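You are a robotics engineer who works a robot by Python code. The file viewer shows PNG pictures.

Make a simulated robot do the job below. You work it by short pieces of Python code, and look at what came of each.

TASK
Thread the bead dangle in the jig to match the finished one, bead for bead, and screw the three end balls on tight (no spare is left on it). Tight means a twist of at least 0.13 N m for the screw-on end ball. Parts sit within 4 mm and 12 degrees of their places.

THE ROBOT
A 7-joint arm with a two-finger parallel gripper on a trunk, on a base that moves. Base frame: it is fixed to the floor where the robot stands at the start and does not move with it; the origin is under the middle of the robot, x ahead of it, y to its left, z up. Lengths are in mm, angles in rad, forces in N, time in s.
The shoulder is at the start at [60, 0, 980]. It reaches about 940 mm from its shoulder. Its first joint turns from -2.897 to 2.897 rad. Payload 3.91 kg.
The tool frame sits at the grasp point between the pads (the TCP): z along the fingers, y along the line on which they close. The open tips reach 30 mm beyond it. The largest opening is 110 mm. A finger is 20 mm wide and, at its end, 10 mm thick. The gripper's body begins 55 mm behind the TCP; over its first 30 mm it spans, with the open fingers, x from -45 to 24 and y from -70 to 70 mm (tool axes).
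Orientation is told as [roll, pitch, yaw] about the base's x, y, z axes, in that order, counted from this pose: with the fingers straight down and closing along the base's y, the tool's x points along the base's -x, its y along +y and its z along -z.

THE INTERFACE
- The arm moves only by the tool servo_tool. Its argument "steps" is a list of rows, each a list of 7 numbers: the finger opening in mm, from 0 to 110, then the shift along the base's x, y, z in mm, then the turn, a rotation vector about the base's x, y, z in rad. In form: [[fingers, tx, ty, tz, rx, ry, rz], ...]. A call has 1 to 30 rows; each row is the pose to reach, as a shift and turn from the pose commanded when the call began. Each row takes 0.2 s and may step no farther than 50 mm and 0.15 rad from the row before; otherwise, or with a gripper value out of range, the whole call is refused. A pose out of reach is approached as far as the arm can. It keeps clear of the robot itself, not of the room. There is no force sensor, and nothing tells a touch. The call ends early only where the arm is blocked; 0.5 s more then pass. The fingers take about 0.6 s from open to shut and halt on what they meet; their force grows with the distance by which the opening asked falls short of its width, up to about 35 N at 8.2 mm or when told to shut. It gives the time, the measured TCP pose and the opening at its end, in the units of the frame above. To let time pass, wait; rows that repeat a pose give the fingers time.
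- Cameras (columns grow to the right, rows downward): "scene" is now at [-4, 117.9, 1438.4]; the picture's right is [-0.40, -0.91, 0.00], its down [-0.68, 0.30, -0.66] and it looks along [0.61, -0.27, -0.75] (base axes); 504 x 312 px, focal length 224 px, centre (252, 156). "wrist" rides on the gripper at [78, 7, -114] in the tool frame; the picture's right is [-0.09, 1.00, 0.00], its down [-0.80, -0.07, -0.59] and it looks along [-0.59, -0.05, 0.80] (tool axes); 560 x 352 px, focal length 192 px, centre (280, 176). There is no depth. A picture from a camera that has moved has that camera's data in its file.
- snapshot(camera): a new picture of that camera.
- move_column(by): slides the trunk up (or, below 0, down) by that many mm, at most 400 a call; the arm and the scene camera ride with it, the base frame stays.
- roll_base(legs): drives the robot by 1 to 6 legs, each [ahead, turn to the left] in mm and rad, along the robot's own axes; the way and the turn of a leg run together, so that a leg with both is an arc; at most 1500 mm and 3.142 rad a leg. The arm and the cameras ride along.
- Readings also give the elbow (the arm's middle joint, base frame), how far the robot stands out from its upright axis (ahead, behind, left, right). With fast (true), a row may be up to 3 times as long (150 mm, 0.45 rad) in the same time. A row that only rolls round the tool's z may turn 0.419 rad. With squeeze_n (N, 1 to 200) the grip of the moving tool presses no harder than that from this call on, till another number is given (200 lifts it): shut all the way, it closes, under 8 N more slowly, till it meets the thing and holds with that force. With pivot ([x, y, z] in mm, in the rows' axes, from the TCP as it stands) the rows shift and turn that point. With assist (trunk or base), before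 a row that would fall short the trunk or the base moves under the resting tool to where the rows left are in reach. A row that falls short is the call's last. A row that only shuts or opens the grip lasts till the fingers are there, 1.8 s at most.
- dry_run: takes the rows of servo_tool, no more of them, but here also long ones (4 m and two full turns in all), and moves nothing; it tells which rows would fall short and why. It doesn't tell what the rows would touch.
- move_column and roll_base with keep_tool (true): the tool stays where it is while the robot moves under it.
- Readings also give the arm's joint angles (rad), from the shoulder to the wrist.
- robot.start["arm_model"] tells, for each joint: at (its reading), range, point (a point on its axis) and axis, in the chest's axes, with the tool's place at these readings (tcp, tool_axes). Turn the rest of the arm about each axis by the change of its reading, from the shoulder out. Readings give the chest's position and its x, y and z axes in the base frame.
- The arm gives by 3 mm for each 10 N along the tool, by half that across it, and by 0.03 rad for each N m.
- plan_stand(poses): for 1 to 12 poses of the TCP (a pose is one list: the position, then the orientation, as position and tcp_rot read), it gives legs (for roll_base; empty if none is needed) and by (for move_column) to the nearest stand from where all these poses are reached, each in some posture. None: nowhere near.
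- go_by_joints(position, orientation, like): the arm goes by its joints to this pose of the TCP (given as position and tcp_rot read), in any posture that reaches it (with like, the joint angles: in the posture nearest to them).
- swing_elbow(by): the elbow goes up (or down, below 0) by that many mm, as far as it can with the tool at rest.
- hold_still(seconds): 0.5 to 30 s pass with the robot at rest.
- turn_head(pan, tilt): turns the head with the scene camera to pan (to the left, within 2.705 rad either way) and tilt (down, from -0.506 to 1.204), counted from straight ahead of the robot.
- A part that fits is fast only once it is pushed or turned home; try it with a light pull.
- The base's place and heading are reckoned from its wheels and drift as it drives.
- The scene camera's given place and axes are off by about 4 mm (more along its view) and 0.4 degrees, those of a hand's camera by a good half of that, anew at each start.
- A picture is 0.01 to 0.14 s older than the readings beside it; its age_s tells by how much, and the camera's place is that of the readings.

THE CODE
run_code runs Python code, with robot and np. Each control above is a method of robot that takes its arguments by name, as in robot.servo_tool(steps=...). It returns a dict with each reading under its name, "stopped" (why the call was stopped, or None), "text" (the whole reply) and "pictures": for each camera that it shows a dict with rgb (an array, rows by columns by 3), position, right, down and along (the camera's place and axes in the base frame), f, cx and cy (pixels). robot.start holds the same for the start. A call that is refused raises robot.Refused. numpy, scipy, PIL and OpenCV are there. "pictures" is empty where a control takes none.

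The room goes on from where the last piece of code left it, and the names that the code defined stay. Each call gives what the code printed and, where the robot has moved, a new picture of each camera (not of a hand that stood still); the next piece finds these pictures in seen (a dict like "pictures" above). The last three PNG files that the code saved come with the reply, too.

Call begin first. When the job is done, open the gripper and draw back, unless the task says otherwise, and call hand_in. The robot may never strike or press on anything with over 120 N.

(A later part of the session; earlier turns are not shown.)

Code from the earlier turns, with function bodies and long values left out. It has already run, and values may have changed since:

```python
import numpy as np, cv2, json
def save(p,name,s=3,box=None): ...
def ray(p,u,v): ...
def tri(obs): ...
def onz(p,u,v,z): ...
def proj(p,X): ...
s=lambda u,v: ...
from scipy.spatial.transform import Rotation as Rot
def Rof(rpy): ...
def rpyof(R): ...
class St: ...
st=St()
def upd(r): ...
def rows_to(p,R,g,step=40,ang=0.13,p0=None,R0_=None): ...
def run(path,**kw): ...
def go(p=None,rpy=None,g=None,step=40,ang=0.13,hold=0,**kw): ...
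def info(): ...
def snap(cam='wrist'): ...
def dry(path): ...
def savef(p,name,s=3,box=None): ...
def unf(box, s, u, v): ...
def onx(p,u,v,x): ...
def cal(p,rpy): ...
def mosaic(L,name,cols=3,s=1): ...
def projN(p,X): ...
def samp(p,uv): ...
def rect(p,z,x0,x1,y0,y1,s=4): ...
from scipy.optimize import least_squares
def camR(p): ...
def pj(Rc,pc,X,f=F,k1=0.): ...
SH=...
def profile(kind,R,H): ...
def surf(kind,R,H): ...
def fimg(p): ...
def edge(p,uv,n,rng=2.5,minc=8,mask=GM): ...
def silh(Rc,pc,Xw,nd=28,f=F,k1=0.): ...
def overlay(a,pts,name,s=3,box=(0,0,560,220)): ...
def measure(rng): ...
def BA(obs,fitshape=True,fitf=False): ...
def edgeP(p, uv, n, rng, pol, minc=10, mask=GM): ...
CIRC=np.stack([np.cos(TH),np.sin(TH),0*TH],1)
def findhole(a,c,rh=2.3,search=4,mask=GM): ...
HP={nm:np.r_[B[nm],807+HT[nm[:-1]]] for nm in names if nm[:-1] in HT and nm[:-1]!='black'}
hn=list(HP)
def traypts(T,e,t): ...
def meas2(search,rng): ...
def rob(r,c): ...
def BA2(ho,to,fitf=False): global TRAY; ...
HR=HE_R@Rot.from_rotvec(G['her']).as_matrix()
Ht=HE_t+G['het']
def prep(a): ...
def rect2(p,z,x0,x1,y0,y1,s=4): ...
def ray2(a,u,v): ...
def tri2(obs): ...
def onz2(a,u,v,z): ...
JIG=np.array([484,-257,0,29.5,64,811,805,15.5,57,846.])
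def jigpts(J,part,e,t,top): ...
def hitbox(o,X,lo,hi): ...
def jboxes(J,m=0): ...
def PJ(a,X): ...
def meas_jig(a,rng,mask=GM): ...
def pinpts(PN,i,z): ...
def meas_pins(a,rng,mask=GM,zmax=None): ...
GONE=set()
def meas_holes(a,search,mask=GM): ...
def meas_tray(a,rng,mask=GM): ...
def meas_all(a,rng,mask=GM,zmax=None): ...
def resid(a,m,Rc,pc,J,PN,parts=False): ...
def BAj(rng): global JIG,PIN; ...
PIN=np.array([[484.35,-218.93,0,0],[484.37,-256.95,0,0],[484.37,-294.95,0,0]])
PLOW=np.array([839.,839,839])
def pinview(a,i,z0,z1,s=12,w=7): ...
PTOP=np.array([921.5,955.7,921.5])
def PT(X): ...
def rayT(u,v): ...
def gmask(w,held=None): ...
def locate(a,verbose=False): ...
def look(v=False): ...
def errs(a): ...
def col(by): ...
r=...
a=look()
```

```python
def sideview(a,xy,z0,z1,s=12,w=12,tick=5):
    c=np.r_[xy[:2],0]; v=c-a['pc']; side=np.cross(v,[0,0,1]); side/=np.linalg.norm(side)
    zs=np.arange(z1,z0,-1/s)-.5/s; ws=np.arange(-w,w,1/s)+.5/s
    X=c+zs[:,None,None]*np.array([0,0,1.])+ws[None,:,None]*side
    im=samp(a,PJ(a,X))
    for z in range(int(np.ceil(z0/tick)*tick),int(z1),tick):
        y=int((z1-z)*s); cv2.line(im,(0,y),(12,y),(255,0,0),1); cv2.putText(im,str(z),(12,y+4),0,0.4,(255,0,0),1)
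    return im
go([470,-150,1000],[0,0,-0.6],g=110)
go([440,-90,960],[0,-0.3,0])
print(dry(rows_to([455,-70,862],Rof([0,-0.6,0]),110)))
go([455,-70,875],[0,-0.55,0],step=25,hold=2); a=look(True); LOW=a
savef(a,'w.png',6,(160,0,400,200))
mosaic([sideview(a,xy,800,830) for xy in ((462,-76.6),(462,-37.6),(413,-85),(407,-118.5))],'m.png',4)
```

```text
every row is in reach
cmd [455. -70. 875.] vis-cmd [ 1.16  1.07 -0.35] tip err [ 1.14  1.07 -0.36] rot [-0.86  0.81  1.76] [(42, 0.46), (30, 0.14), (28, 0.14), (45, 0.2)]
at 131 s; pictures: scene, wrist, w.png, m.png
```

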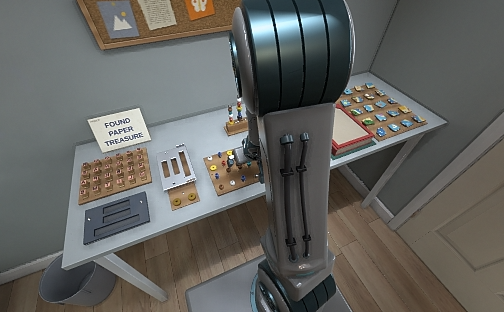

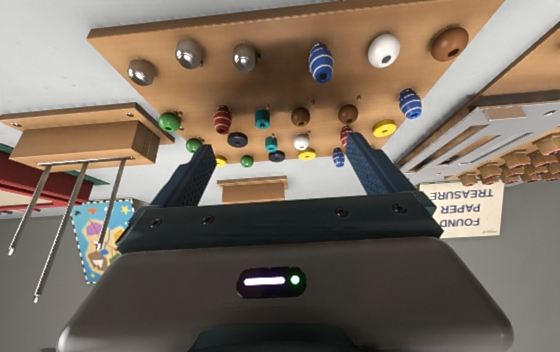

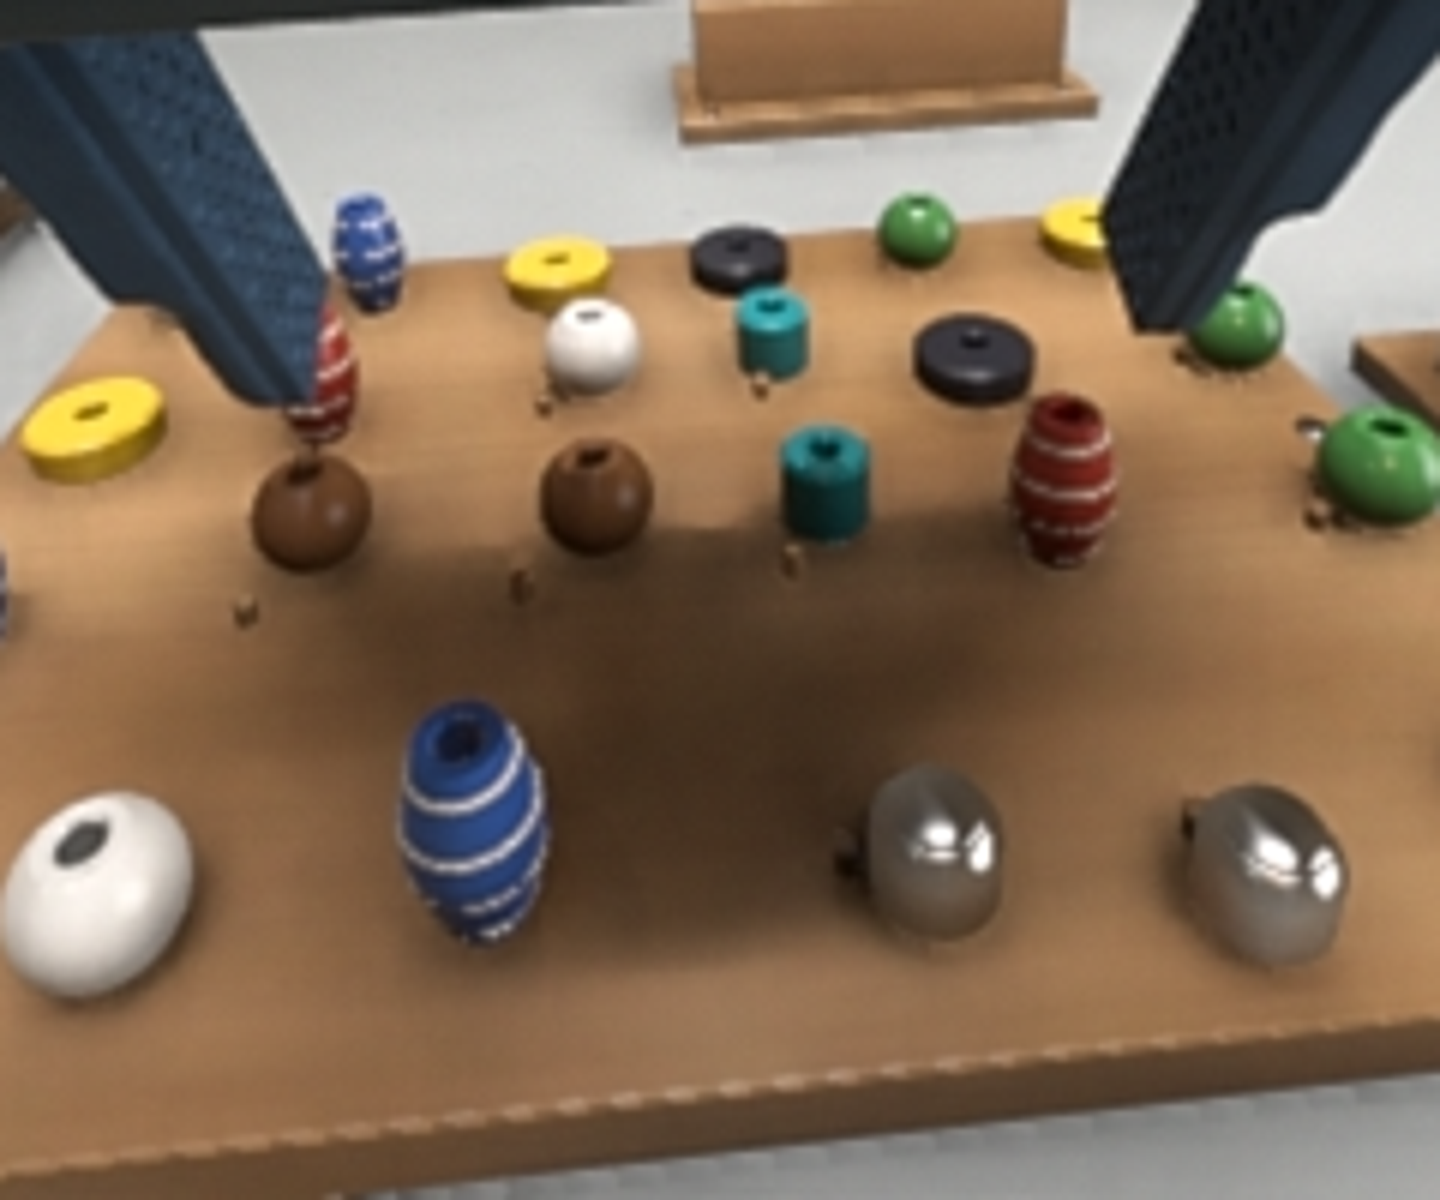

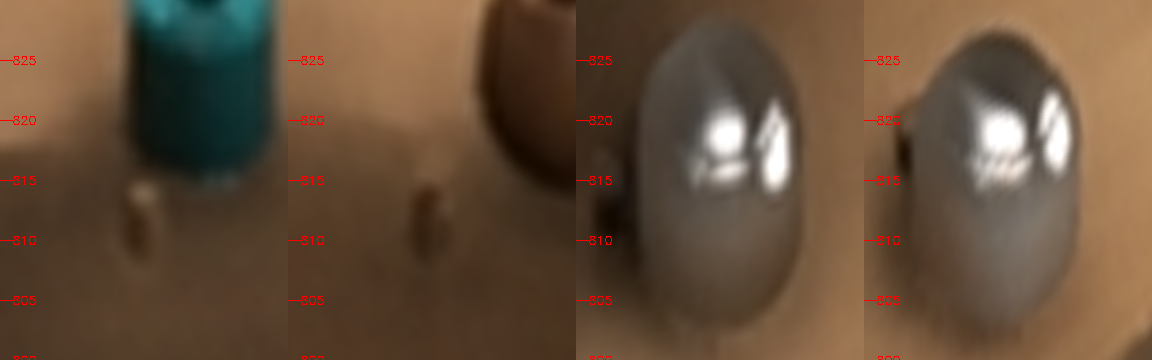

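```python
ZT=809.3
DIM={'white':(17,15),'brown':(17,15),'green':(17,15),'teal':(13,13),'yellow':(22,8),'black':(22,8),'red':(14,24),'blue':(14,24),'ball':(14,14)}
POS={n:HP[n][:2].copy() for n in hn}; POS['blackA']=np.array([552.,-76.6]); POS['blackB']=np.array([507.,-115.6])
POS['ballA']=np.array([412.8,-84.6]);POS['ballB']=np.array([407.3,-117.5]);POS['ballC']=np.array([416.9,-154.7])
PEGS=np.array([[x,y] for x in (417,462,507,552) for y in (40.4,1.4,-37.6,-76.6,-115.6,-154.7)])
def boxd(P_,x0,x1,y0,y1):
    dx=np.maximum(np.maximum(x0-P_[:,0],P_[:,0]-x1),0); dy=np.maximum(np.maximum(y0-P_[:,1],P_[:,1]-y1),0); return np.hypot(dx,dy)
def clear(nm,yaw,extra=7):
    D=DIM[nm[:-1]][0]; R=Rof([0,0,yaw])[:2,:2]; c=POS[nm]
    loc=lambda P_:(np.atleast_2d(P_)-c)@R
    def fd(P_,th): L=loc(P_); L[:,1]=abs(L[:,1]); return boxd(L,-10,10,D/2-0.5,D/2+extra/2+th)
    oth=[n for n in POS if n!=nm and n not in GONE]
    d1=min(fd(POS[n],11 if DIM[n[:-1]][1]<20 else 13)[0]-DIM[n[:-1]][0]/2 for n in oth)
    d2=(fd(PEGS,11)-1.5).min()
    d3=(boxd(loc(PIN[:,:2]),-45,24,-75,75)-8.5).min()
    return np.array([d1,d2,d3])
for nm in POS:
    ys=np.arange(-1.9,0.5,0.05); sc=[min(c[0]/2,c[1]*1.0,c[2]/5,3.5)-0.1*abs(y+0.6) for y in ys for c in [clear(nm,y)]]
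    y=ys[np.argmax(sc)]; print(nm,round(y,2),clear(nm,y))
def bestyaw(nm):
    ys=np.arange(-1.9,0.5,0.05); sc=[min(c[0]/2,c[1]*1.0,c[2]/5,3.5)-0.1*abs(y+0.6) for y in ys for c in [clear(nm,y)]]
    return float(ys[np.argmax(sc)])
def ptw(a,loc): return a['Vp']+a['VR']@np.array(loc,float)
def align(target,loc,tol=(0.5,0.4,0.7),tries=6,verbose=True,gain=0.8):
    # bring tool point loc to target (tolerances along tool x, y and z)
    for i in range(tries):
        a=look(); e=ptw(a,loc)-target; et=a['VR'].T@e
        if verbose: print('  align',i,'err(tool)',et,a['q'])
        if (abs(et)<tol).all() or i==tries-1: return a,et
        go(st.p-np.clip(e*gain,-2.5,2.5),hold=2)
go([455,-75,920],[0,-0.3,0])
nm='tealB'; yaw=bestyaw(nm); D,H=DIM['teal']
go([*POS[nm],900],[0,0,yaw],g=D+7)
go([*POS[nm],ZT+H+6+30],step=15,hold=2)
a,e=align(np.r_[POS[nm],ZT+H+6],[0,0,30])
overlay(a,[(PJ(a,CIRC[::8]*2.3+HP[nm]),(255,0,0))],'w.png',8,(220,80,340,200));
```

```text
whiteA -0.65 [  7.34   5.8  172.59]
blueA -0.8 [  7.79   4.85 134.41]
yellowA -0.7 [  4.58   8.9  100.51]
greenA -0.85 [ 7.97  6.41 35.43]
yellowB -1.7 [11.23  8.83 18.9 ]
yellowC -0.65 [  7.06   8.88 164.45]
redA 0.0 [  6.58   4.98 136.81]
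whiteB -0.65 [ 4.41  4.51 79.45]
tealA -0.1 [ 3.72  1.91 57.79]
greenB -1.9 [7.99 5.07 6.12]
blueB -0.6 [ 16.37   4.86 165.5 ]
brownA -0.5 [  7.8    7.75 117.56]
brownB -0.75 [ 7.35  3.93 81.48]
tealB -0.3 [ 3.86  2.32 43.17]
redB -1.1 [ 7.74  4.77 48.77]
greenC -1.2 [8.16 4.78 4.15]
brownC -0.65 [  7.29   6.4  180.32]
whiteC -0.65 [  7.29   6.46 145.55]
blueC -0.6 [  7.63   4.98 110.3 ]
blackA -0.8 [ 6.11  9.   64.87]
blackB -0.95 [ 7.21  9.   17.61]
ballA -1.9 [15.94  3.61 60.67]
ballB -0.05 [ 4.63  2.62 34.8 ]
ballC -0.6 [12.3   4.94 38.44]
  align 0 err(tool) [-1.35 -0.88 -0.16] [(29, 0.07), (0, 0), (20, 0.04), (48, 0.06)]
  align 1 err(tool) [ 0.13 -0.32 -1.06] [(29, 0.09), (0, 0), (20, 0.07), (49, 0.1)]
  align 2 err(tool) [-0.05 -0.19  0.48] [(29, 0.1), (0, 0), (20, 0.09), (49, 0.09)]
at 137 s; pictures: scene, wrist, w.png
```

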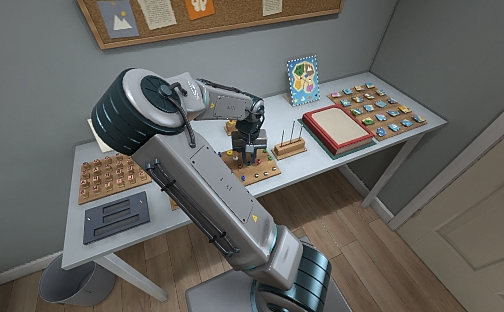

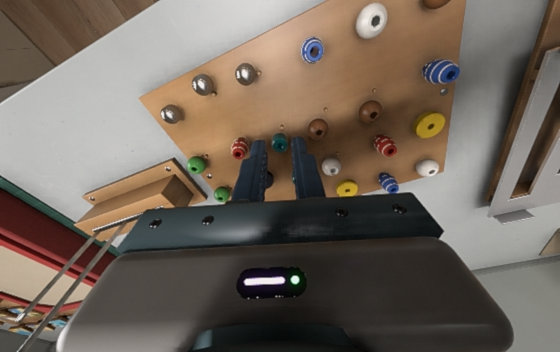

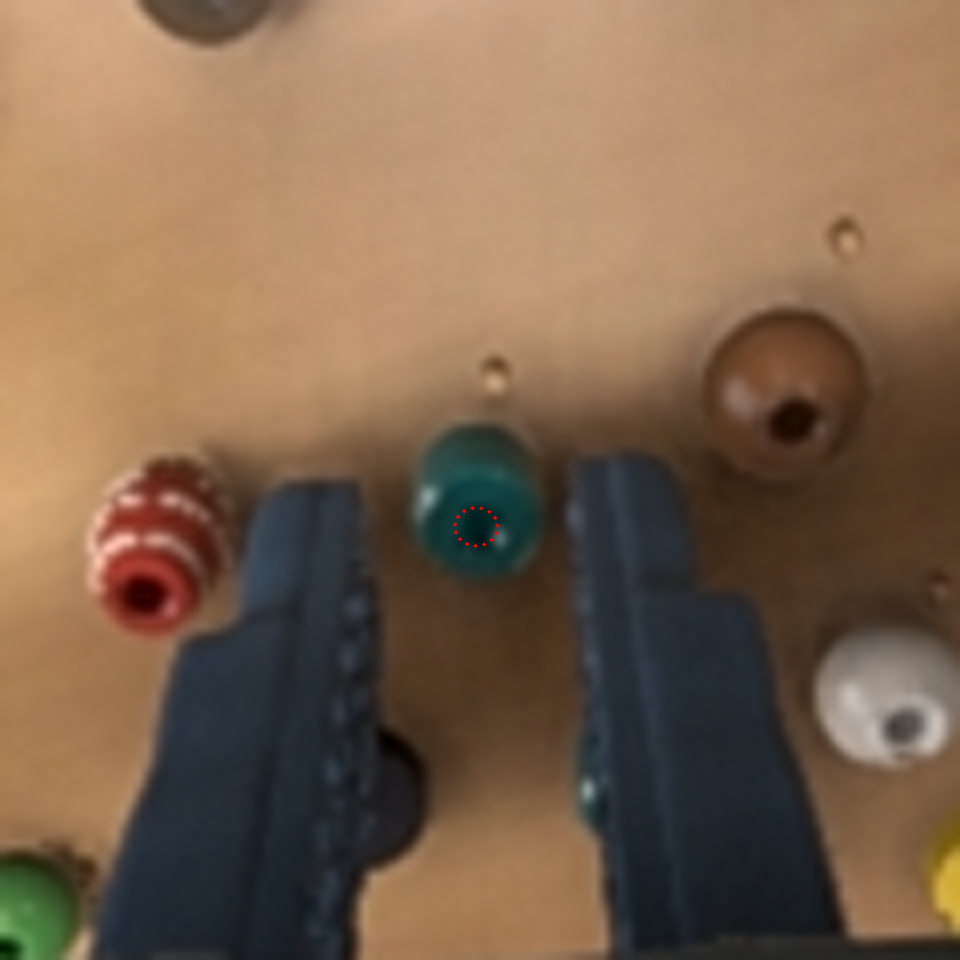

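```python
def toolcam(a): return dict(rgb=a['rgb'],Rc=HR,pc=Ht)
def holeT(a,guess,search=4):
    t=toolcam(a); r=findhole(t,np.array(guess,float),search=search,mask=None)
    if r is None: return None
    o,d=rayT(*r[0]); X=o+d*(guess[2]-o[2])/d[2]; return X,r
def heldview(a,typ,top,s=10,draw=True):
    D,H=DIM[typ]; kind=SH[typ][0]
    L=surf(kind,D/2,H)*[1,1,-1]+np.array(top)+[0,0,H]
    pts=[(silh(HR,Ht,L,24)[1],(255,0,255))]+([(PT(CIRC[::10]*2.3+top),(255,255,0))] if typ!='ball' else [])
    return overlay(a,pts if draw else [],None,s,(252,122,304,184))
go(st.p+[0,0,-(H+6-2.7)],step=6,hold=2)
a,e=align(np.r_[POS[nm],ZT+2.7],[0,0,30],tol=(1.0,0.4,1.0)); a0=a
go(g=0,hold=3,squeeze_n=7); print(st.w); a1=look(True)
go(g=0,hold=2,squeeze_n=20); print(st.w); a2=look(True)
top=a2['VR'].T@(HP[nm]-a2['Vp']); print('expected top',top)
GONE.add(nm); st.held=nm
go(st.p+[0,0,12],step=4); go(st.p+[0,0,25],step=13,hold=2); a3=look(True); print(st.w)
for x in (a0,a1,a2,a3): print(holeT(x,top))
mosaic([heldview(x,'teal',top) for x in (a0,a2,a3)],'m.png',3)
```

```text
align 0 err(tool) [0.27 0.33 0.39] [(26, 0.06), (0, 0), (20, 0.1), (41, 0.1)]
12.5
cmd [472.32 -81.97 841.03] vis-cmd [ 0.48 -0.79  0.44] tip err [ 0.55 -0.73  0.45] rot [ 2.48 -2.86  1.27] [(26, 0.09), (0, 0), (22, 0.1), (41, 0.1)]
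12.4
cmd [472.32 -81.97 841.03] vis-cmd [ 0.16 -1.63  0.38] tip err [ 0.2  -1.57  0.38] rot [ 2.5  -1.72  1.12] [(26, 0.09), (0, 0), (20, 0.1), (39, 0.09)]
expected top [-0.32  0.49 19.13]
cmd [472.32 -81.97 878.03] vis-cmd [1.07 1.56 1.12] tip err [1.13 1.61 1.12] rot [ 2.06 -2.36  1.34] [(40, 0.07), (1, 1.03), (28, 0.08), (59, 0.06)]
12.4
None
None
None
None
at 142 s; pictures: scene, wrist, m.png
```

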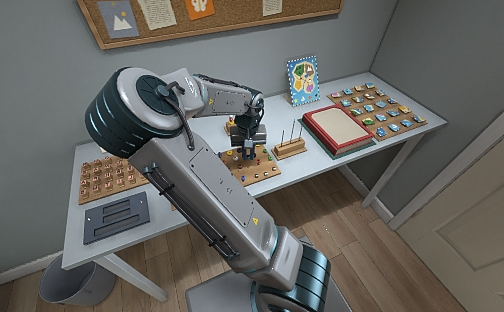

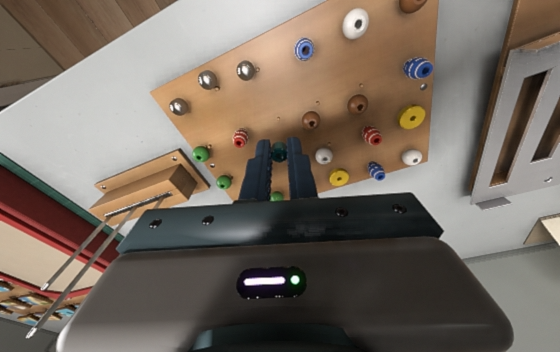

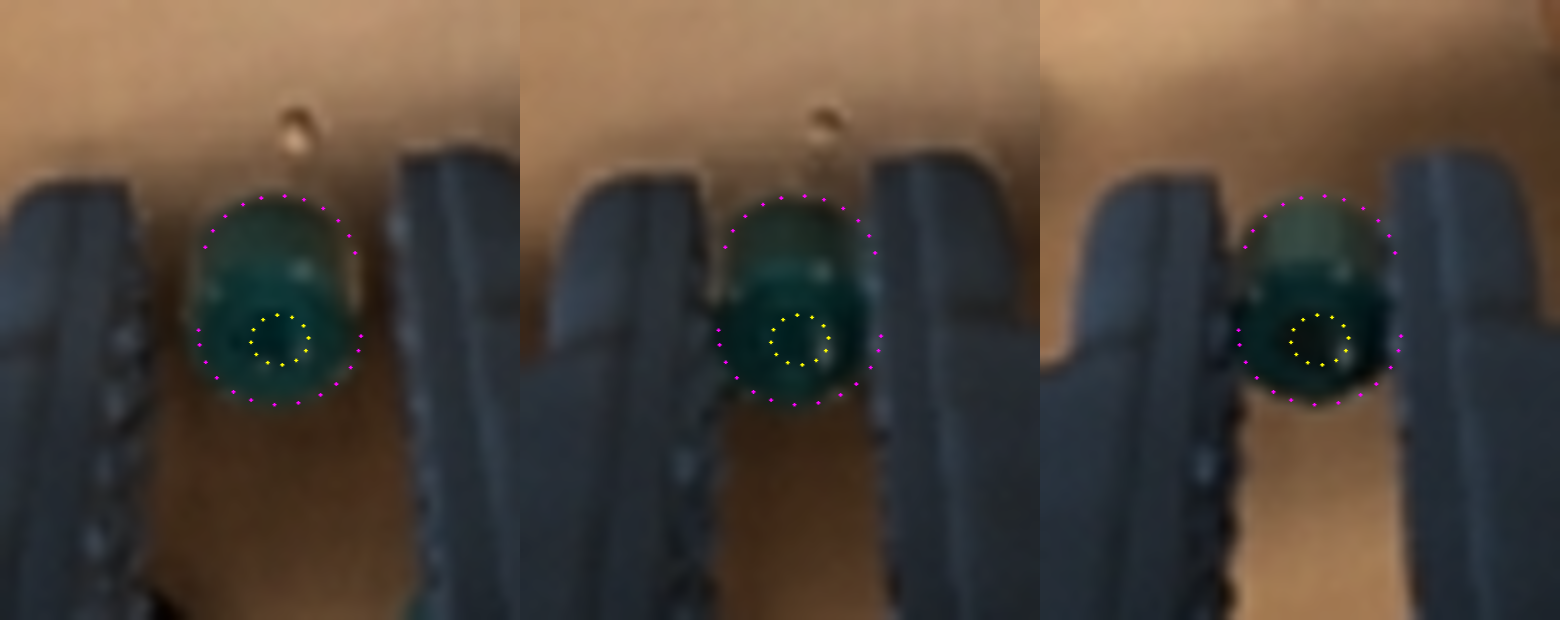

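```python
def heldfit(a,typ,top):
    D,H=DIM[typ]; kind=SH[typ][0]; top=np.array(top,float); t=toolcam(a)
    for rng in (2.5,1.5):
        L=surf(kind,D/2,H)*[1,1,-1]+top+[0,0,H]
        k,uv,n=silh(HR,Ht,L,72); sel=abs(n[:,1])>0.68; k,uv,n=k[sel],uv[sel],n[sel]
        q,ok,g=edge(t,uv,n,rng,10,None)
        e=((q-uv)*n).sum(1); Jx=((PT(L[k]+[1,0,0])-uv)*n).sum(1); Jy=((PT(L[k]+[0,1,0])-uv)*n).sum(1)
        if min((ok&(n[:,1]>0)).sum(),(ok&(n[:,1]<0)).sum())<5: return None
        A=np.c_[Jx,Jy,np.ones(len(e))][ok]; e=e[ok]; w=np.ones(len(e))
        for it in range(6):
            s=np.linalg.lstsq(np.r_[A*w[:,None],[[0,0.5,0]]],np.r_[e*w,0],rcond=None)[0]; w=1/np.sqrt(1+((A@s-e)/0.25)**2)
        top[:2]+=s[:2]
    return top,round(s[2],2),round(np.median(abs(A@s-e)),2),int(ok.sum())
top[1]=0
print(heldfit(a3,'teal',top))
JY=-0.6
go([st.p[0],st.p[1],1005]); go([*PIN[2,:2],1005],[0,0,JY]); 
bot=top+[0,0,13]
go([*PIN[2,:2],PTOP[2]+15+bot[2]],step=20,hold=2); a=look(True); print(heldfit(a,'teal',top),holeT(a,top))
im=overlay(a,[(PJ(a,np.array([[*PIN[2,:2],z] for z in (PTOP[2],900,880,860,839)])),(255,0,0)),(a['m']['j'][:,4:6],(0,0,255)),(a['m']['p'][:,2:4],(0,255,0))],'w.png',8,(210,60,370,190))
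save(heldview(a,'teal',top),'m.png',1)
```

```text
(array([-0.24, -0.09, 19.13]), np.float64(-0.16), np.float64(0.05), 38)
cmd [ 484.37 -294.95  968.63] vis-cmd [ 0.72  0.12 -0.57] tip err [ 0.68  0.19 -0.57] rot [ 2.61  1.62 -1.3 ] [(33, 0.1), (24, 0.06), (6, 0.06), (15, 0.06)]
(array([-0.33, -0.07, 19.13]), np.float64(0.03), np.float64(0.06), 38) None
at 146 s; pictures: scene, wrist, w.png, m.png
```

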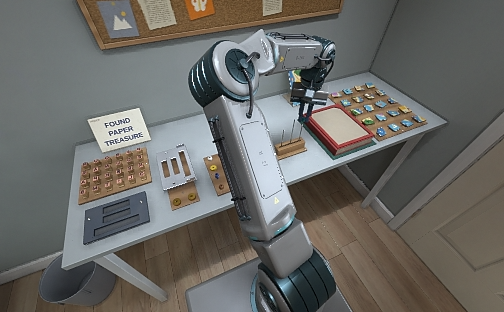

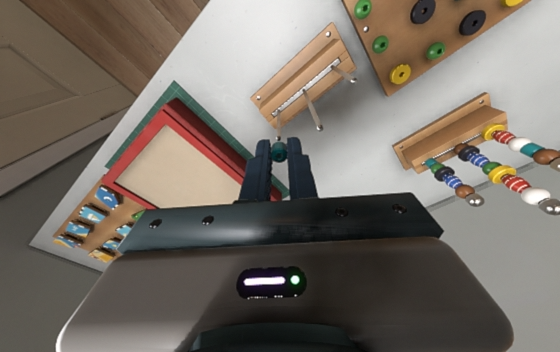

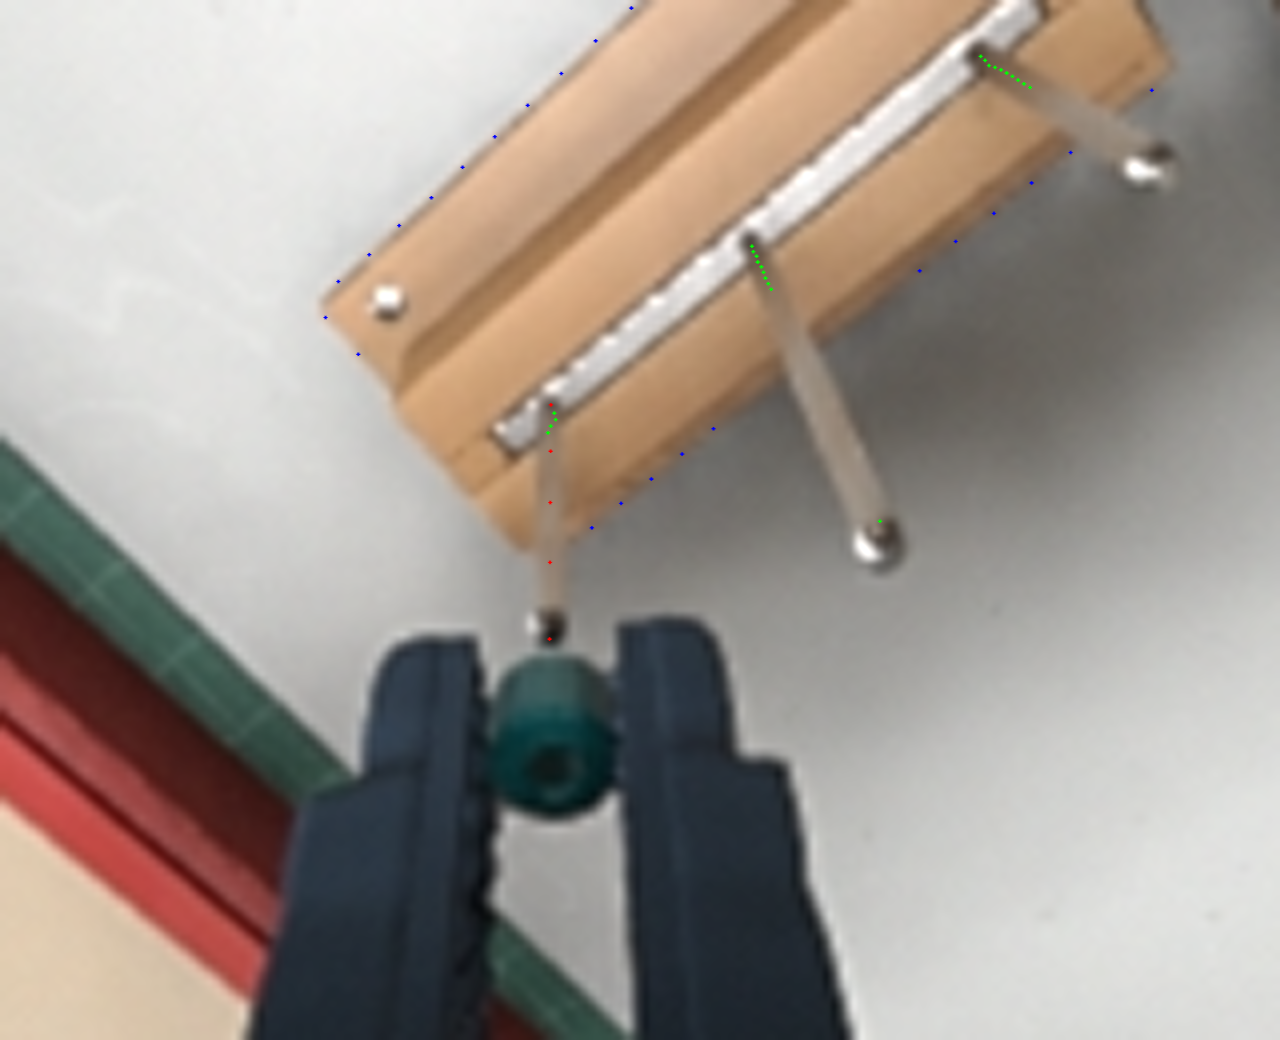

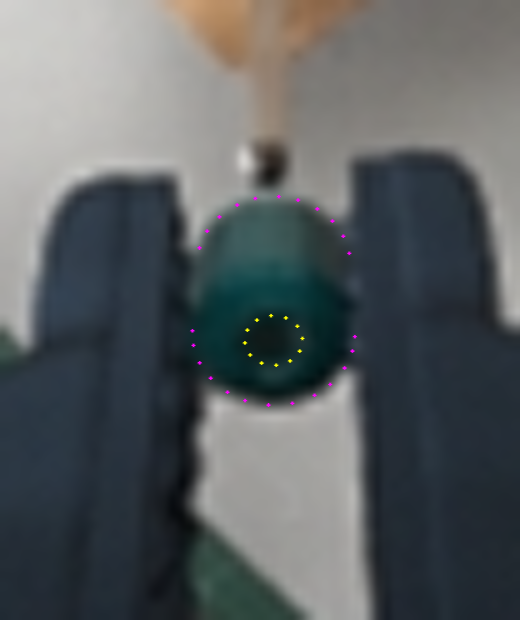

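```python
def insert(i,typ,top,depth=(1.5,3.5,6,10),pre=1.6,tol=0.35):
    H=DIM[typ][1]; bot=np.array(top)+[0,0,H]; pics=[]
    a=look(); e=ptw(a,bot)-np.r_[PIN[i,:2],PTOP[i]+pre+1]
    go(st.p-e,step=6,hold=2)
    a,et=align(np.r_[PIN[i,:2],PTOP[i]+pre],bot,tol=(tol,tol,0.8),tries=10,verbose=False); print(' aligned',et,a['q']); pics.append(a)
    if np.hypot(*et[:2])>0.9: return False,pics
    zoff=ptw(a,bot)[2]-st.p[2]
    for d in depth:
        e=ptw(a,bot)[:2]-PIN[i,:2]; corr=np.clip(0.5*e,-.5,.5) if np.linalg.norm(e)>0.45 else 0*e
        go([*(st.p[:2]-corr),PTOP[i]-d-zoff],step=2.5,hold=2); a=look(); pics.append(a)
        b=ptw(a,bot); hf=heldfit(a,typ,top)
        print('  d',d,'reached',round(PTOP[i]-b[2],2),'lat',a['VR'].T[:2,:2]@(b[:2]-PIN[i,:2]),'bead',None if hf is None else (hf[0][:2]-top[:2],hf[1:]),'w',st.w)
        if (PTOP[i]-b[2])<d-2.2 or (hf is not None and abs(hf[0][0]-top[0])>1.3):
            print('  JAM?'); return False,pics
    return True,pics
top=heldfit(a,'teal',top)[0]
ok,pics=insert(2,'teal',top,depth=(1.5,3.5,6,10,15,20))
mosaic([heldview(x,'teal',top,7) for x in pics],'m.png',4)
```

```text
aligned [-0.18  0.07  0.58] [(22, 0.08), (16, 0.31), (6, 0.06), (15, 0.09)]
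  d 1.5 reached 0.51 lat [-0.12  0.12] bead (array([-0.02,  0.  ]), (np.float64(0.02), np.float64(0.05), 38)) w 12.4
  d 3.5 reached 2.72 lat [-0.09  0.14] bead (array([-0.02,  0.  ]), (np.float64(0.02), np.float64(0.05), 38)) w 12.4
  d 6 reached 4.43 lat [0.87 0.04] bead (array([-0.02,  0.01]), (np.float64(0.01), np.float64(0.05), 38)) w 12.4
  d 10 reached 9.36 lat [-0.31 -0.65] bead (array([-0.02, -0.02]), (np.float64(0.02), np.float64(0.05), 38)) w 12.4
  d 15 reached 14.69 lat [-0.52  0.33] bead (array([-0.02, -0.  ]), (np.float64(0.02), np.float64(0.04), 38)) w 12.4
  d 20 reached 19.43 lat [-0.88 -1.31] bead (array([-0.03, -0.01]), (np.float64(0.03), np.float64(0.04), 38)) w 12.4
at 155 s; pictures: scene, wrist, m.png
```

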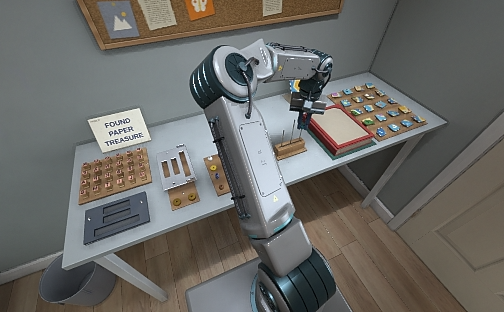

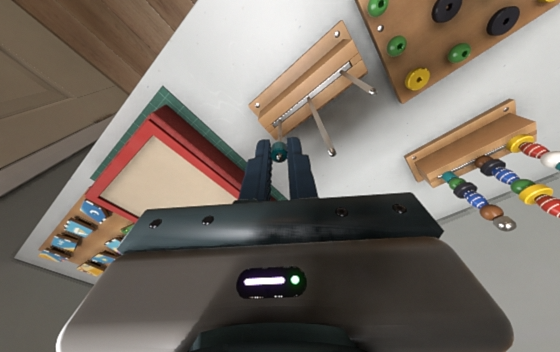

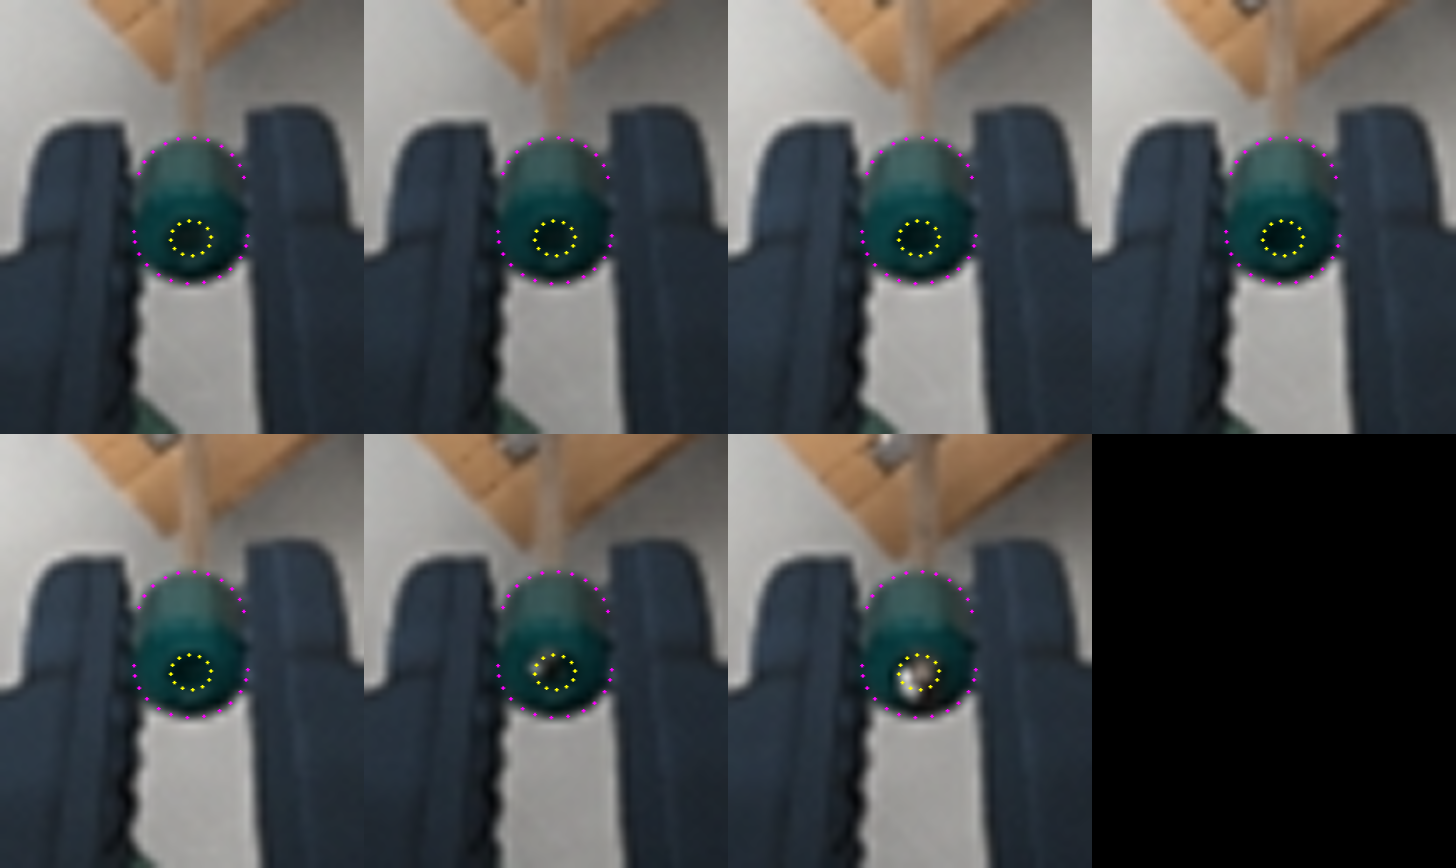

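```python
def release(i,typ):
    D,H=DIM[typ]
    go(g=D+6,hold=4); st.held=None
    go(st.p+[0,0,40],step=14); PLOW[i]+=H
    go([st.p[0],st.p[1],1005],hold=1)
    a=look(); return a
e=ptw(pics[-1],top+[0,0,6])[:2]-PIN[2,:2]; go(st.p-np.r_[0.7*e,0],hold=1)
a=release(2,'teal'); print(a['q'])
overlay(a,[(PJ(a,np.array([[*PIN[i,:2],PTOP[i]] for i in range(3)])),(255,0,0))],'w.png',8,(210,40,370,170));
```

```text
[(37, 0.08), (12, 0.38), (8, 0.11), (16, 0.06)]
at 159 s; pictures: scene, wrist, w.png
```

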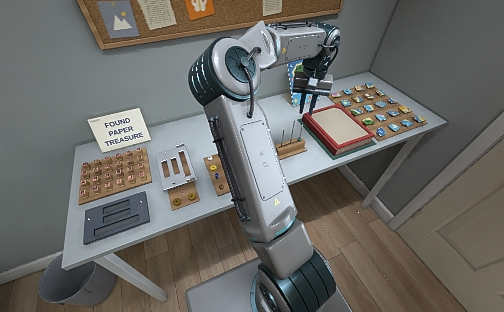

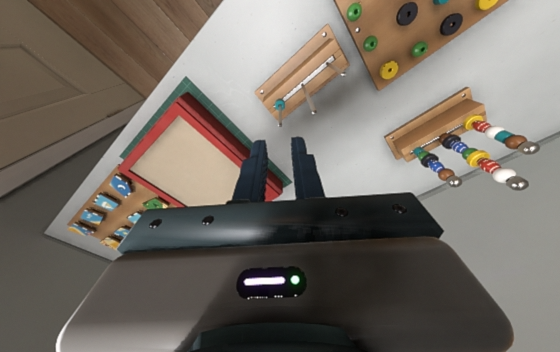

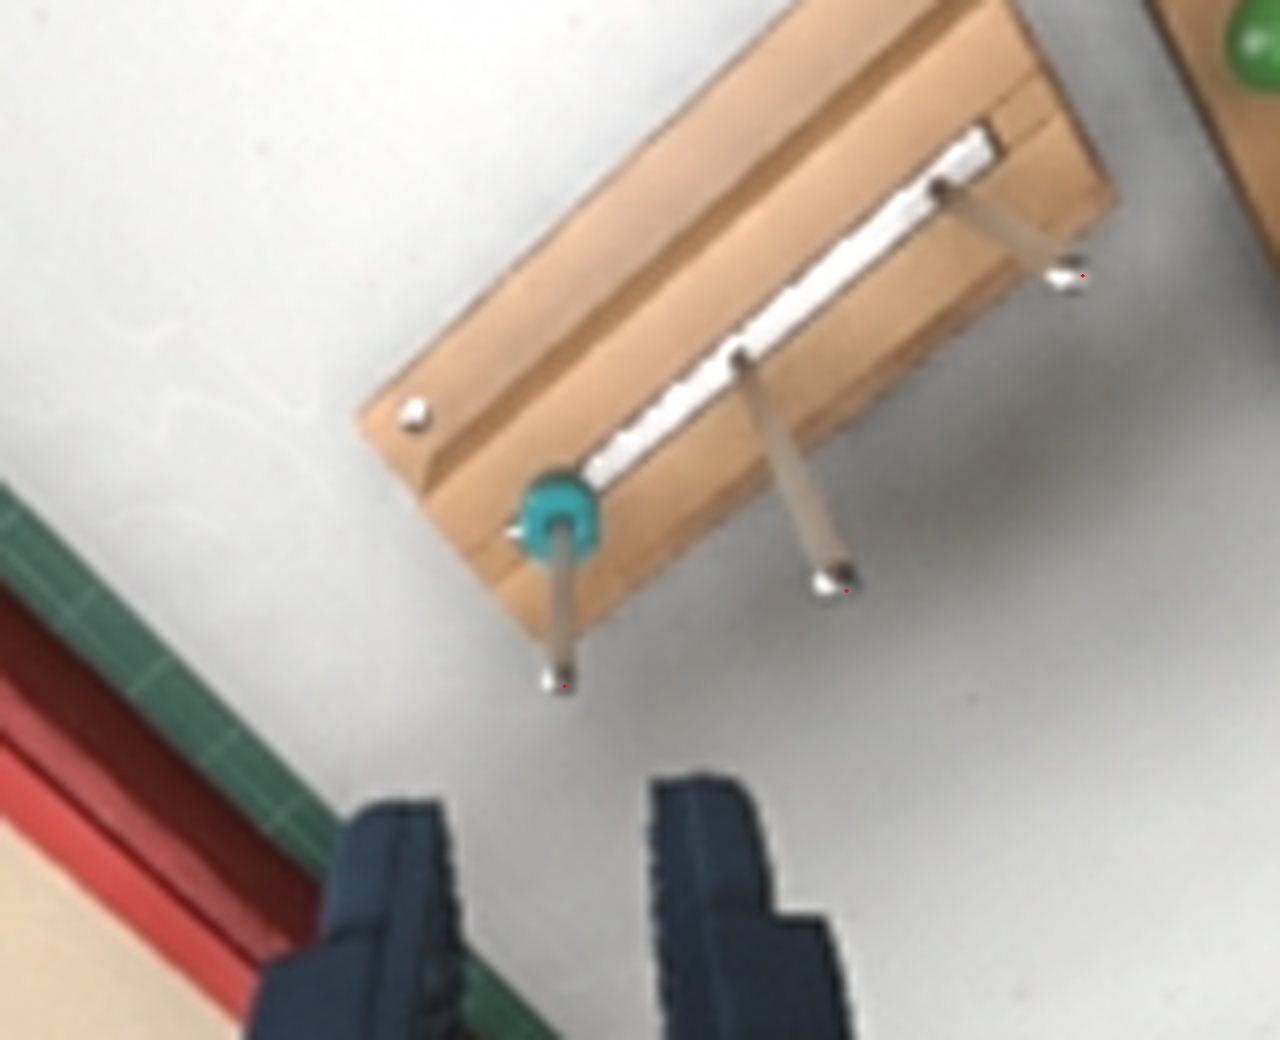

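```python
TIPH={'white':2.6,'brown':2.6,'green':2.6,'teal':2.7,'yellow':1.7,'black':1.7,'red':4.5,'blue':4.5,'ball':2.0}
def pick(nm,yaw=None,sq=20,tiph=None):
    typ=nm[:-1]; D,H=DIM[typ]; yaw=bestyaw(nm) if yaw is None else yaw; th=TIPH[typ] if tiph is None else tiph
    print(nm,'yaw',round(yaw,2),'clear',clear(nm,yaw))
    if st.p[2]<1000 and st.p[1]<-130: go([st.p[0],st.p[1],1005])
    go([*POS[nm],max(st.p[2],900)],[0,0,yaw],g=D+7,squeeze_n=7)
    go([*POS[nm],900],step=35)
    go([*POS[nm],ZT+H+6+30],step=15,hold=2)
    a,e=align(np.r_[POS[nm],ZT+H+6],[0,0,30],tol=(0.8,0.7,1.2),verbose=False)
    if typ not in('black','ball'):
        r=findhole(a,HP[nm],search=4,mask=None)
        if r is not None:
            d=onz2(a,*r[0],HP[nm][2])-HP[nm]; print(' hole vs map',d)
            if np.linalg.norm(d)>1.2: print('MOVED'); return None
    if typ=='ball' or typ=='black': pass
    zerr=ptw(a,[0,0,30])[2]-(ZT+H+6)
    go(st.p+[0,0,-(H+6-th)-zerr*0.5+0.3],step=6,hold=2)
    a0,e=align(np.r_[POS[nm],ZT+th],[0,0,30],tol=(1.0,0.35,0.7),tries=10,verbose=False); print(' at grasp',e)
    go(g=0,hold=3,squeeze_n=7); w1=st.w
    go(g=0,hold=2,squeeze_n=sq); a2=look()
    top=a2['VR'].T@(np.r_[POS[nm],HP[nm][2] if nm in HP else ZT+H]-a2['Vp']); print(' w',w1,st.w,'expected top',top); top[1]=0
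    GONE.add(nm); st.held=nm
    go(st.p+[0,0,10],step=3.4); go(st.p+[0,0,30],step=15,hold=2); a3=look()
    print(' lifted w',st.w,heldfit(a3,typ,top),holeT(a3,top))
    st.top=top; st.pk=[a0,a2,a3]
    return top
def carry(i,yaw=None):
    typ=st.held[:-1]; H=DIM[typ][1]; top=st.top
    go([st.p[0],st.p[1],1005]); go([*PIN[i,:2],1005],[0,0,JY if yaw is None else yaw])
    go([*PIN[i,:2],PTOP[i]+14+top[2]+H],step=20,hold=2); a=look(); hf=heldfit(a,typ,top); hh=holeT(a,top) if typ!='ball' else None
    print(' over pin: fit',hf,'hole',None if hh is None else (hh[0],round(hh[1][1],2),round(hh[1][2],2)),'w',st.w); st.pk.append(a)
    return hf,hh
top=pick('greenB')
if top is not None:
    hf,hh=carry(2)
    mosaic([heldview(x,'green',top,7) for x in st.pk],'m.png',4)
```

```text
greenB yaw -1.9 clear [7.99 5.07 6.12]
 hole vs map [-0.24 -0.38  0.  ]
 at grasp [ 0.36 -0.13 -0.31]
 w 15.6 15.3 expected top [ 0.17  0.32 17.87]
 lifted w 15.3 (array([ 0.09, -0.02, 17.87]), np.float64(-0.7), np.float64(0.05), 38) None
 over pin: fit (array([-0.29, -0.07, 17.87]), np.float64(-0.2), np.float64(0.11), 38) hole (array([ 0.14, -0.38, 17.87]), np.float64(-0.25), np.float64(0.27)) w 15.3
at 176 s; pictures: scene, wrist, m.png
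```

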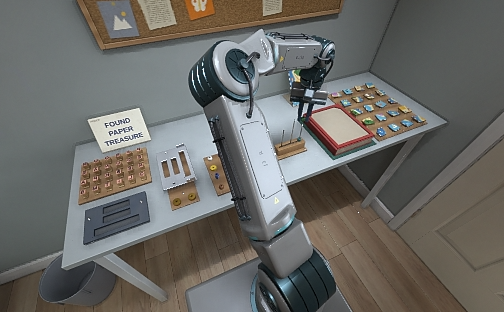

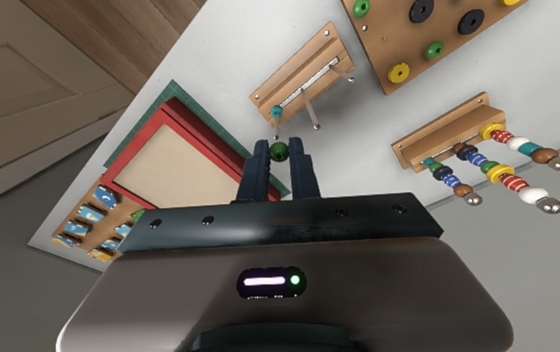

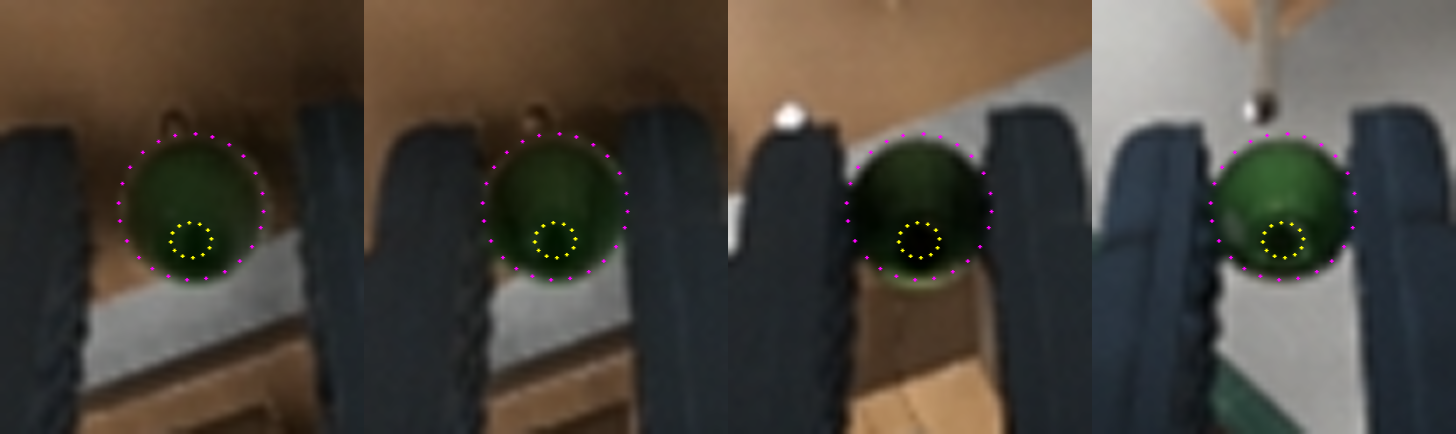

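```python
DIM['green']=(16.3,15)
def thread(i,typ,hf,depth=None):
    H=DIM[typ][1]; top=st.top.copy()
    if hf is not None: top[0]=0.6*hf[0][0]+0.4*top[0]; top[1]=-0.07
    if depth is None: 
        room=PTOP[i]-PLOW[i]-1.5
        depth=[d for d in (1.5,3.5,6,10,15,20,26) if d<min(room,max(H+6,16))]
        if room<max(H+6,16) and room>depth[-1]+1: depth.append(round(room-0.5,1))
    ok,pics=insert(i,typ,top,depth=depth); st.top=top; st.pics=pics
    return ok,pics
def finish(i,typ):
    e=ptw(st.pics[-1],st.top+[0,0,6])[:2]-PIN[i,:2]
    if np.linalg.norm(e)>0.7: go(st.p-np.r_[0.7*e,0],hold=1)
    a=release(i,typ); return a
def jigview(a,s=5): return overlay(a,[],None,s,(210,40,370,170))
ok,pics=thread(2,'green',hf)
mosaic([heldview(x,'green',st.top,6) for x in pics],'m.png',4)
if ok: a=finish(2,'green'); save(jigview(a),'w.png',1)
```

```text
aligned [ 0.39  0.66 -0.01] [(24, 0.13), (17, 0.22), (4, 0.08), (15, 0.16)]
  d 1.5 reached 1.74 lat [-0.46 -0.29] bead (array([-0.26, -0.03]), (np.float64(0.3), np.float64(0.06), 38)) w 15.3
  d 3.5 reached 3.73 lat [-0.49 -0.58] bead (array([-0.27, -0.04]), (np.float64(0.3), np.float64(0.06), 38)) w 15.3
  d 6 reached 6.48 lat [ 0.03 -0.48] bead (array([-0.26, -0.04]), (np.float64(0.28), np.float64(0.08), 38)) w 15.3
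  d 10 reached 9.74 lat [0.94 0.13] bead (array([-0.25, -0.04]), (np.float64(0.3), np.float64(0.07), 38)) w 15.3
  d 15 reached 14.58 lat [0.59 0.3 ] bead (array([-0.29, -0.06]), (np.float64(0.31), np.float64(0.06), 38)) w 15.3
  d 20 reached 19.06 lat [-0.78  0.42] bead (array([-0.3 , -0.06]), (np.float64(0.3), np.float64(0.05), 38)) w 15.3
at 193 s; pictures: scene, wrist, m.png, w.png
```

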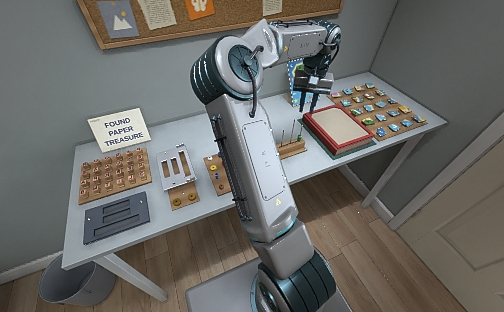

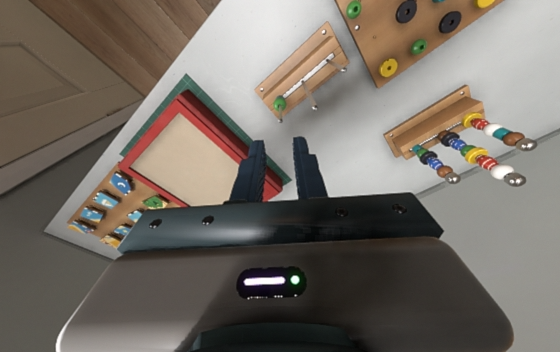

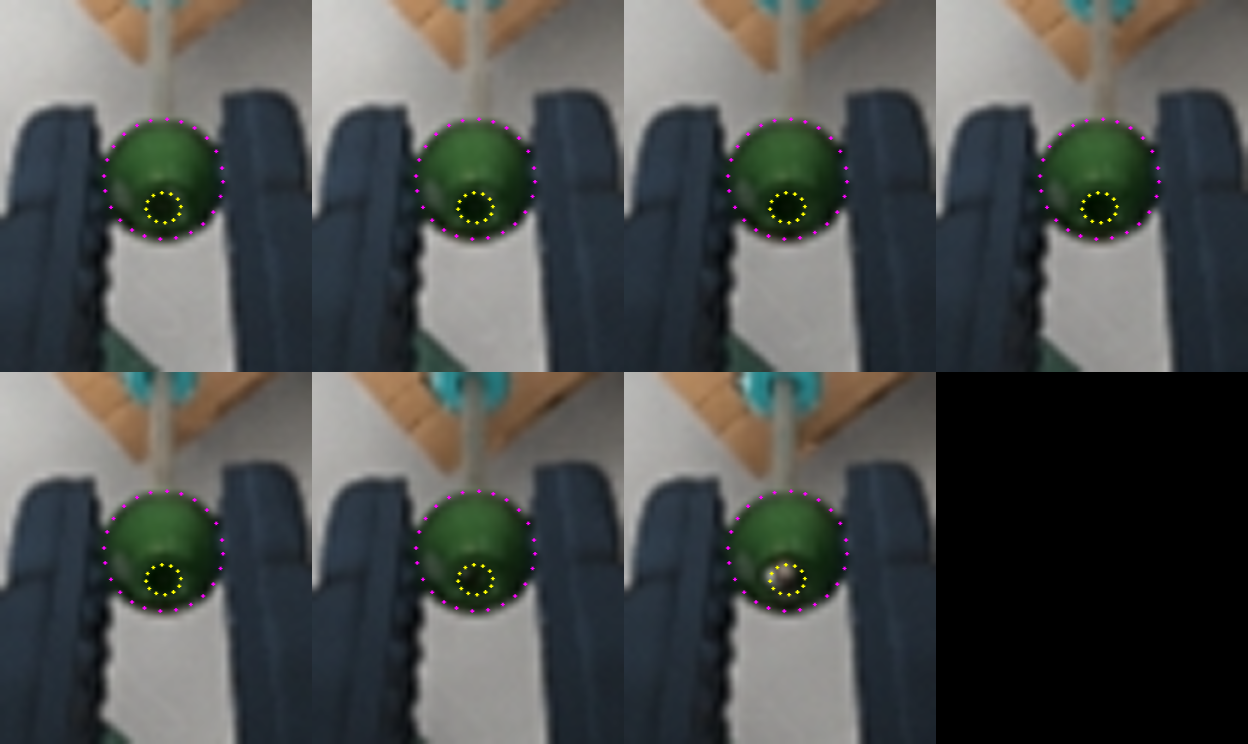

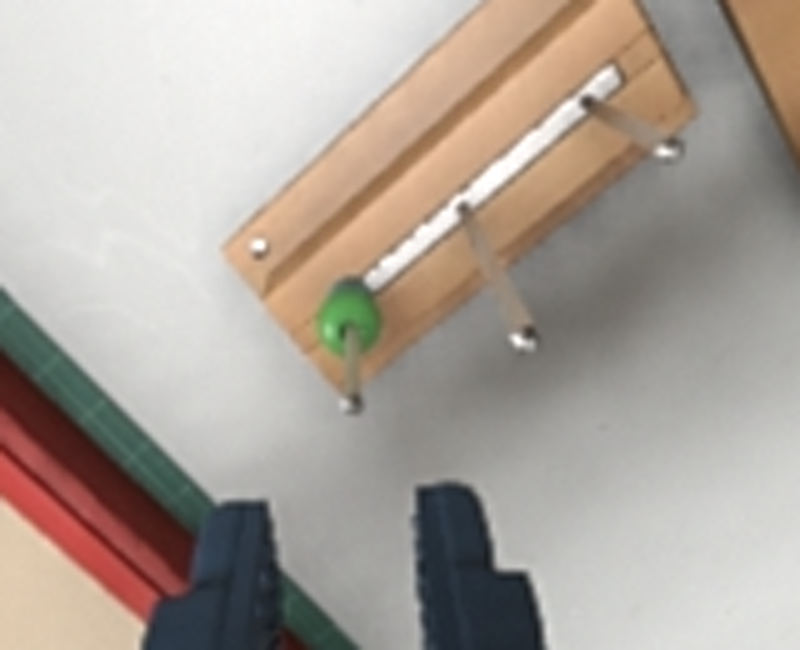

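```python
STACK=[[],[],['teal','green']]
def stackmask(a,m):
    for i in range(3):
        z=839.
        for t in STACK[i]:
            D,H=DIM[t]; X=np.r_[CIRC[::10]*(D/2+1)+[*PIN[i,:2],z],CIRC[::10]*(D/2+1)+[*PIN[i,:2],z+H]]; z+=H
            if (((X-a['pc'])@a['Rc'])[:,2]<25).any(): continue
            cv2.fillConvexPoly(m,cv2.convexHull(np.round(PJ(a,X)).astype(np.int32)),1)
    return m
def locate(a,verbose=False):
    prep(a); mask=gmask(a['w'],bool(st.held)); mask=np.maximum(mask,cv2.dilate(stackmask(a,np.zeros_like(mask)),np.ones((3,3),np.uint8))); a['mask']=mask
    for rng in (3,1.5):
        m=meas_all(a,rng,mask); R_,p_=a['Rc'],a['pc']
        m['p']=m['p'][m['p'][:,1]>868]
        f=lambda x: resid(a,m,R_@Rot.from_rotvec(x[:3]/100).as_matrix(),p_+x[3:],JIG,PIN)
        s=least_squares(f,np.zeros(6),max_nfev=15); a['Rc']=R_@Rot.from_rotvec(s.x[:3]/100).as_matrix(); a['pc']=p_+s.x[3:]
    a['VR']=a['Rc']@HR.T; a['Vp']=a['pc']-a['VR']@Ht; a['tip']=a['Vp']+a['VR']@[0,0,25]; a['m']=m
    e=resid(a,m,a['Rc'],a['pc'],JIG,PIN,True); a['q']=[(len(x),round(float(np.median(abs(x))),2) if len(x) else 0) for x in e[:4]]
    if verbose: print('cmd',st.p,'vis-cmd',a['Vp']-st.p,'rot',Rot.from_matrix(a['VR']@st.R.T).as_rotvec()*1000,a['q'])
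    return a
rs=np.random.default_rng(0)
def align(target,loc,tol=(0.5,0.4,0.7),tries=6,verbose=True):
    bias=[]
    for i in range(tries):
        a=look(); e=ptw(a,loc)-target; et=a['VR'].T@e
        if verbose: print('  align',i,'err(tool)',et,a['q'])
        if (abs(et)<np.array(tol)*(1+0.04*i)).all() or i==tries-1: a['tries']=i; return a,et
        bias.append(st.p-e); best=np.mean(bias[-5:],0)
        d=0.6*(best-st.p)-0.3*e if i else -0.7*e
        go(st.p+np.clip(d,-2.5,2.5)+rs.normal(0,0.08,3),hold=2)
def finish(i,typ):
    e=ptw(st.pics[-1],st.top+[0,0,6])[:2]-PIN[i,:2]
    if np.linalg.norm(e)>0.7: go(st.p-np.r_[0.7*e,0],hold=1)
    STACK[i].append(typ); a=release(i,typ); return a
top=pick('blackB',yaw=-1.1)
if top is not None:
    hf,hh=carry(2)
    mosaic([heldview(x,'black',top,7) for x in st.pk],'m.png',4)
```

```text
blackB yaw -1.1 clear [ 9.55  9.   28.31]
 at grasp [-0.59 -0.03  0.04]
 w 20.0 19.9 expected top [ 0.49 -0.29 23.56]
 lifted w 19.9 (array([ 0.29, -0.  , 23.56]), np.float64(-0.61), np.float64(0.06), 38) None
 over pin: fit (array([ 0.31,  0.  , 23.56]), np.float64(-0.61), np.float64(0.05), 38) hole None w 19.9
at 207 s; pictures: scene, wrist, m.png
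```

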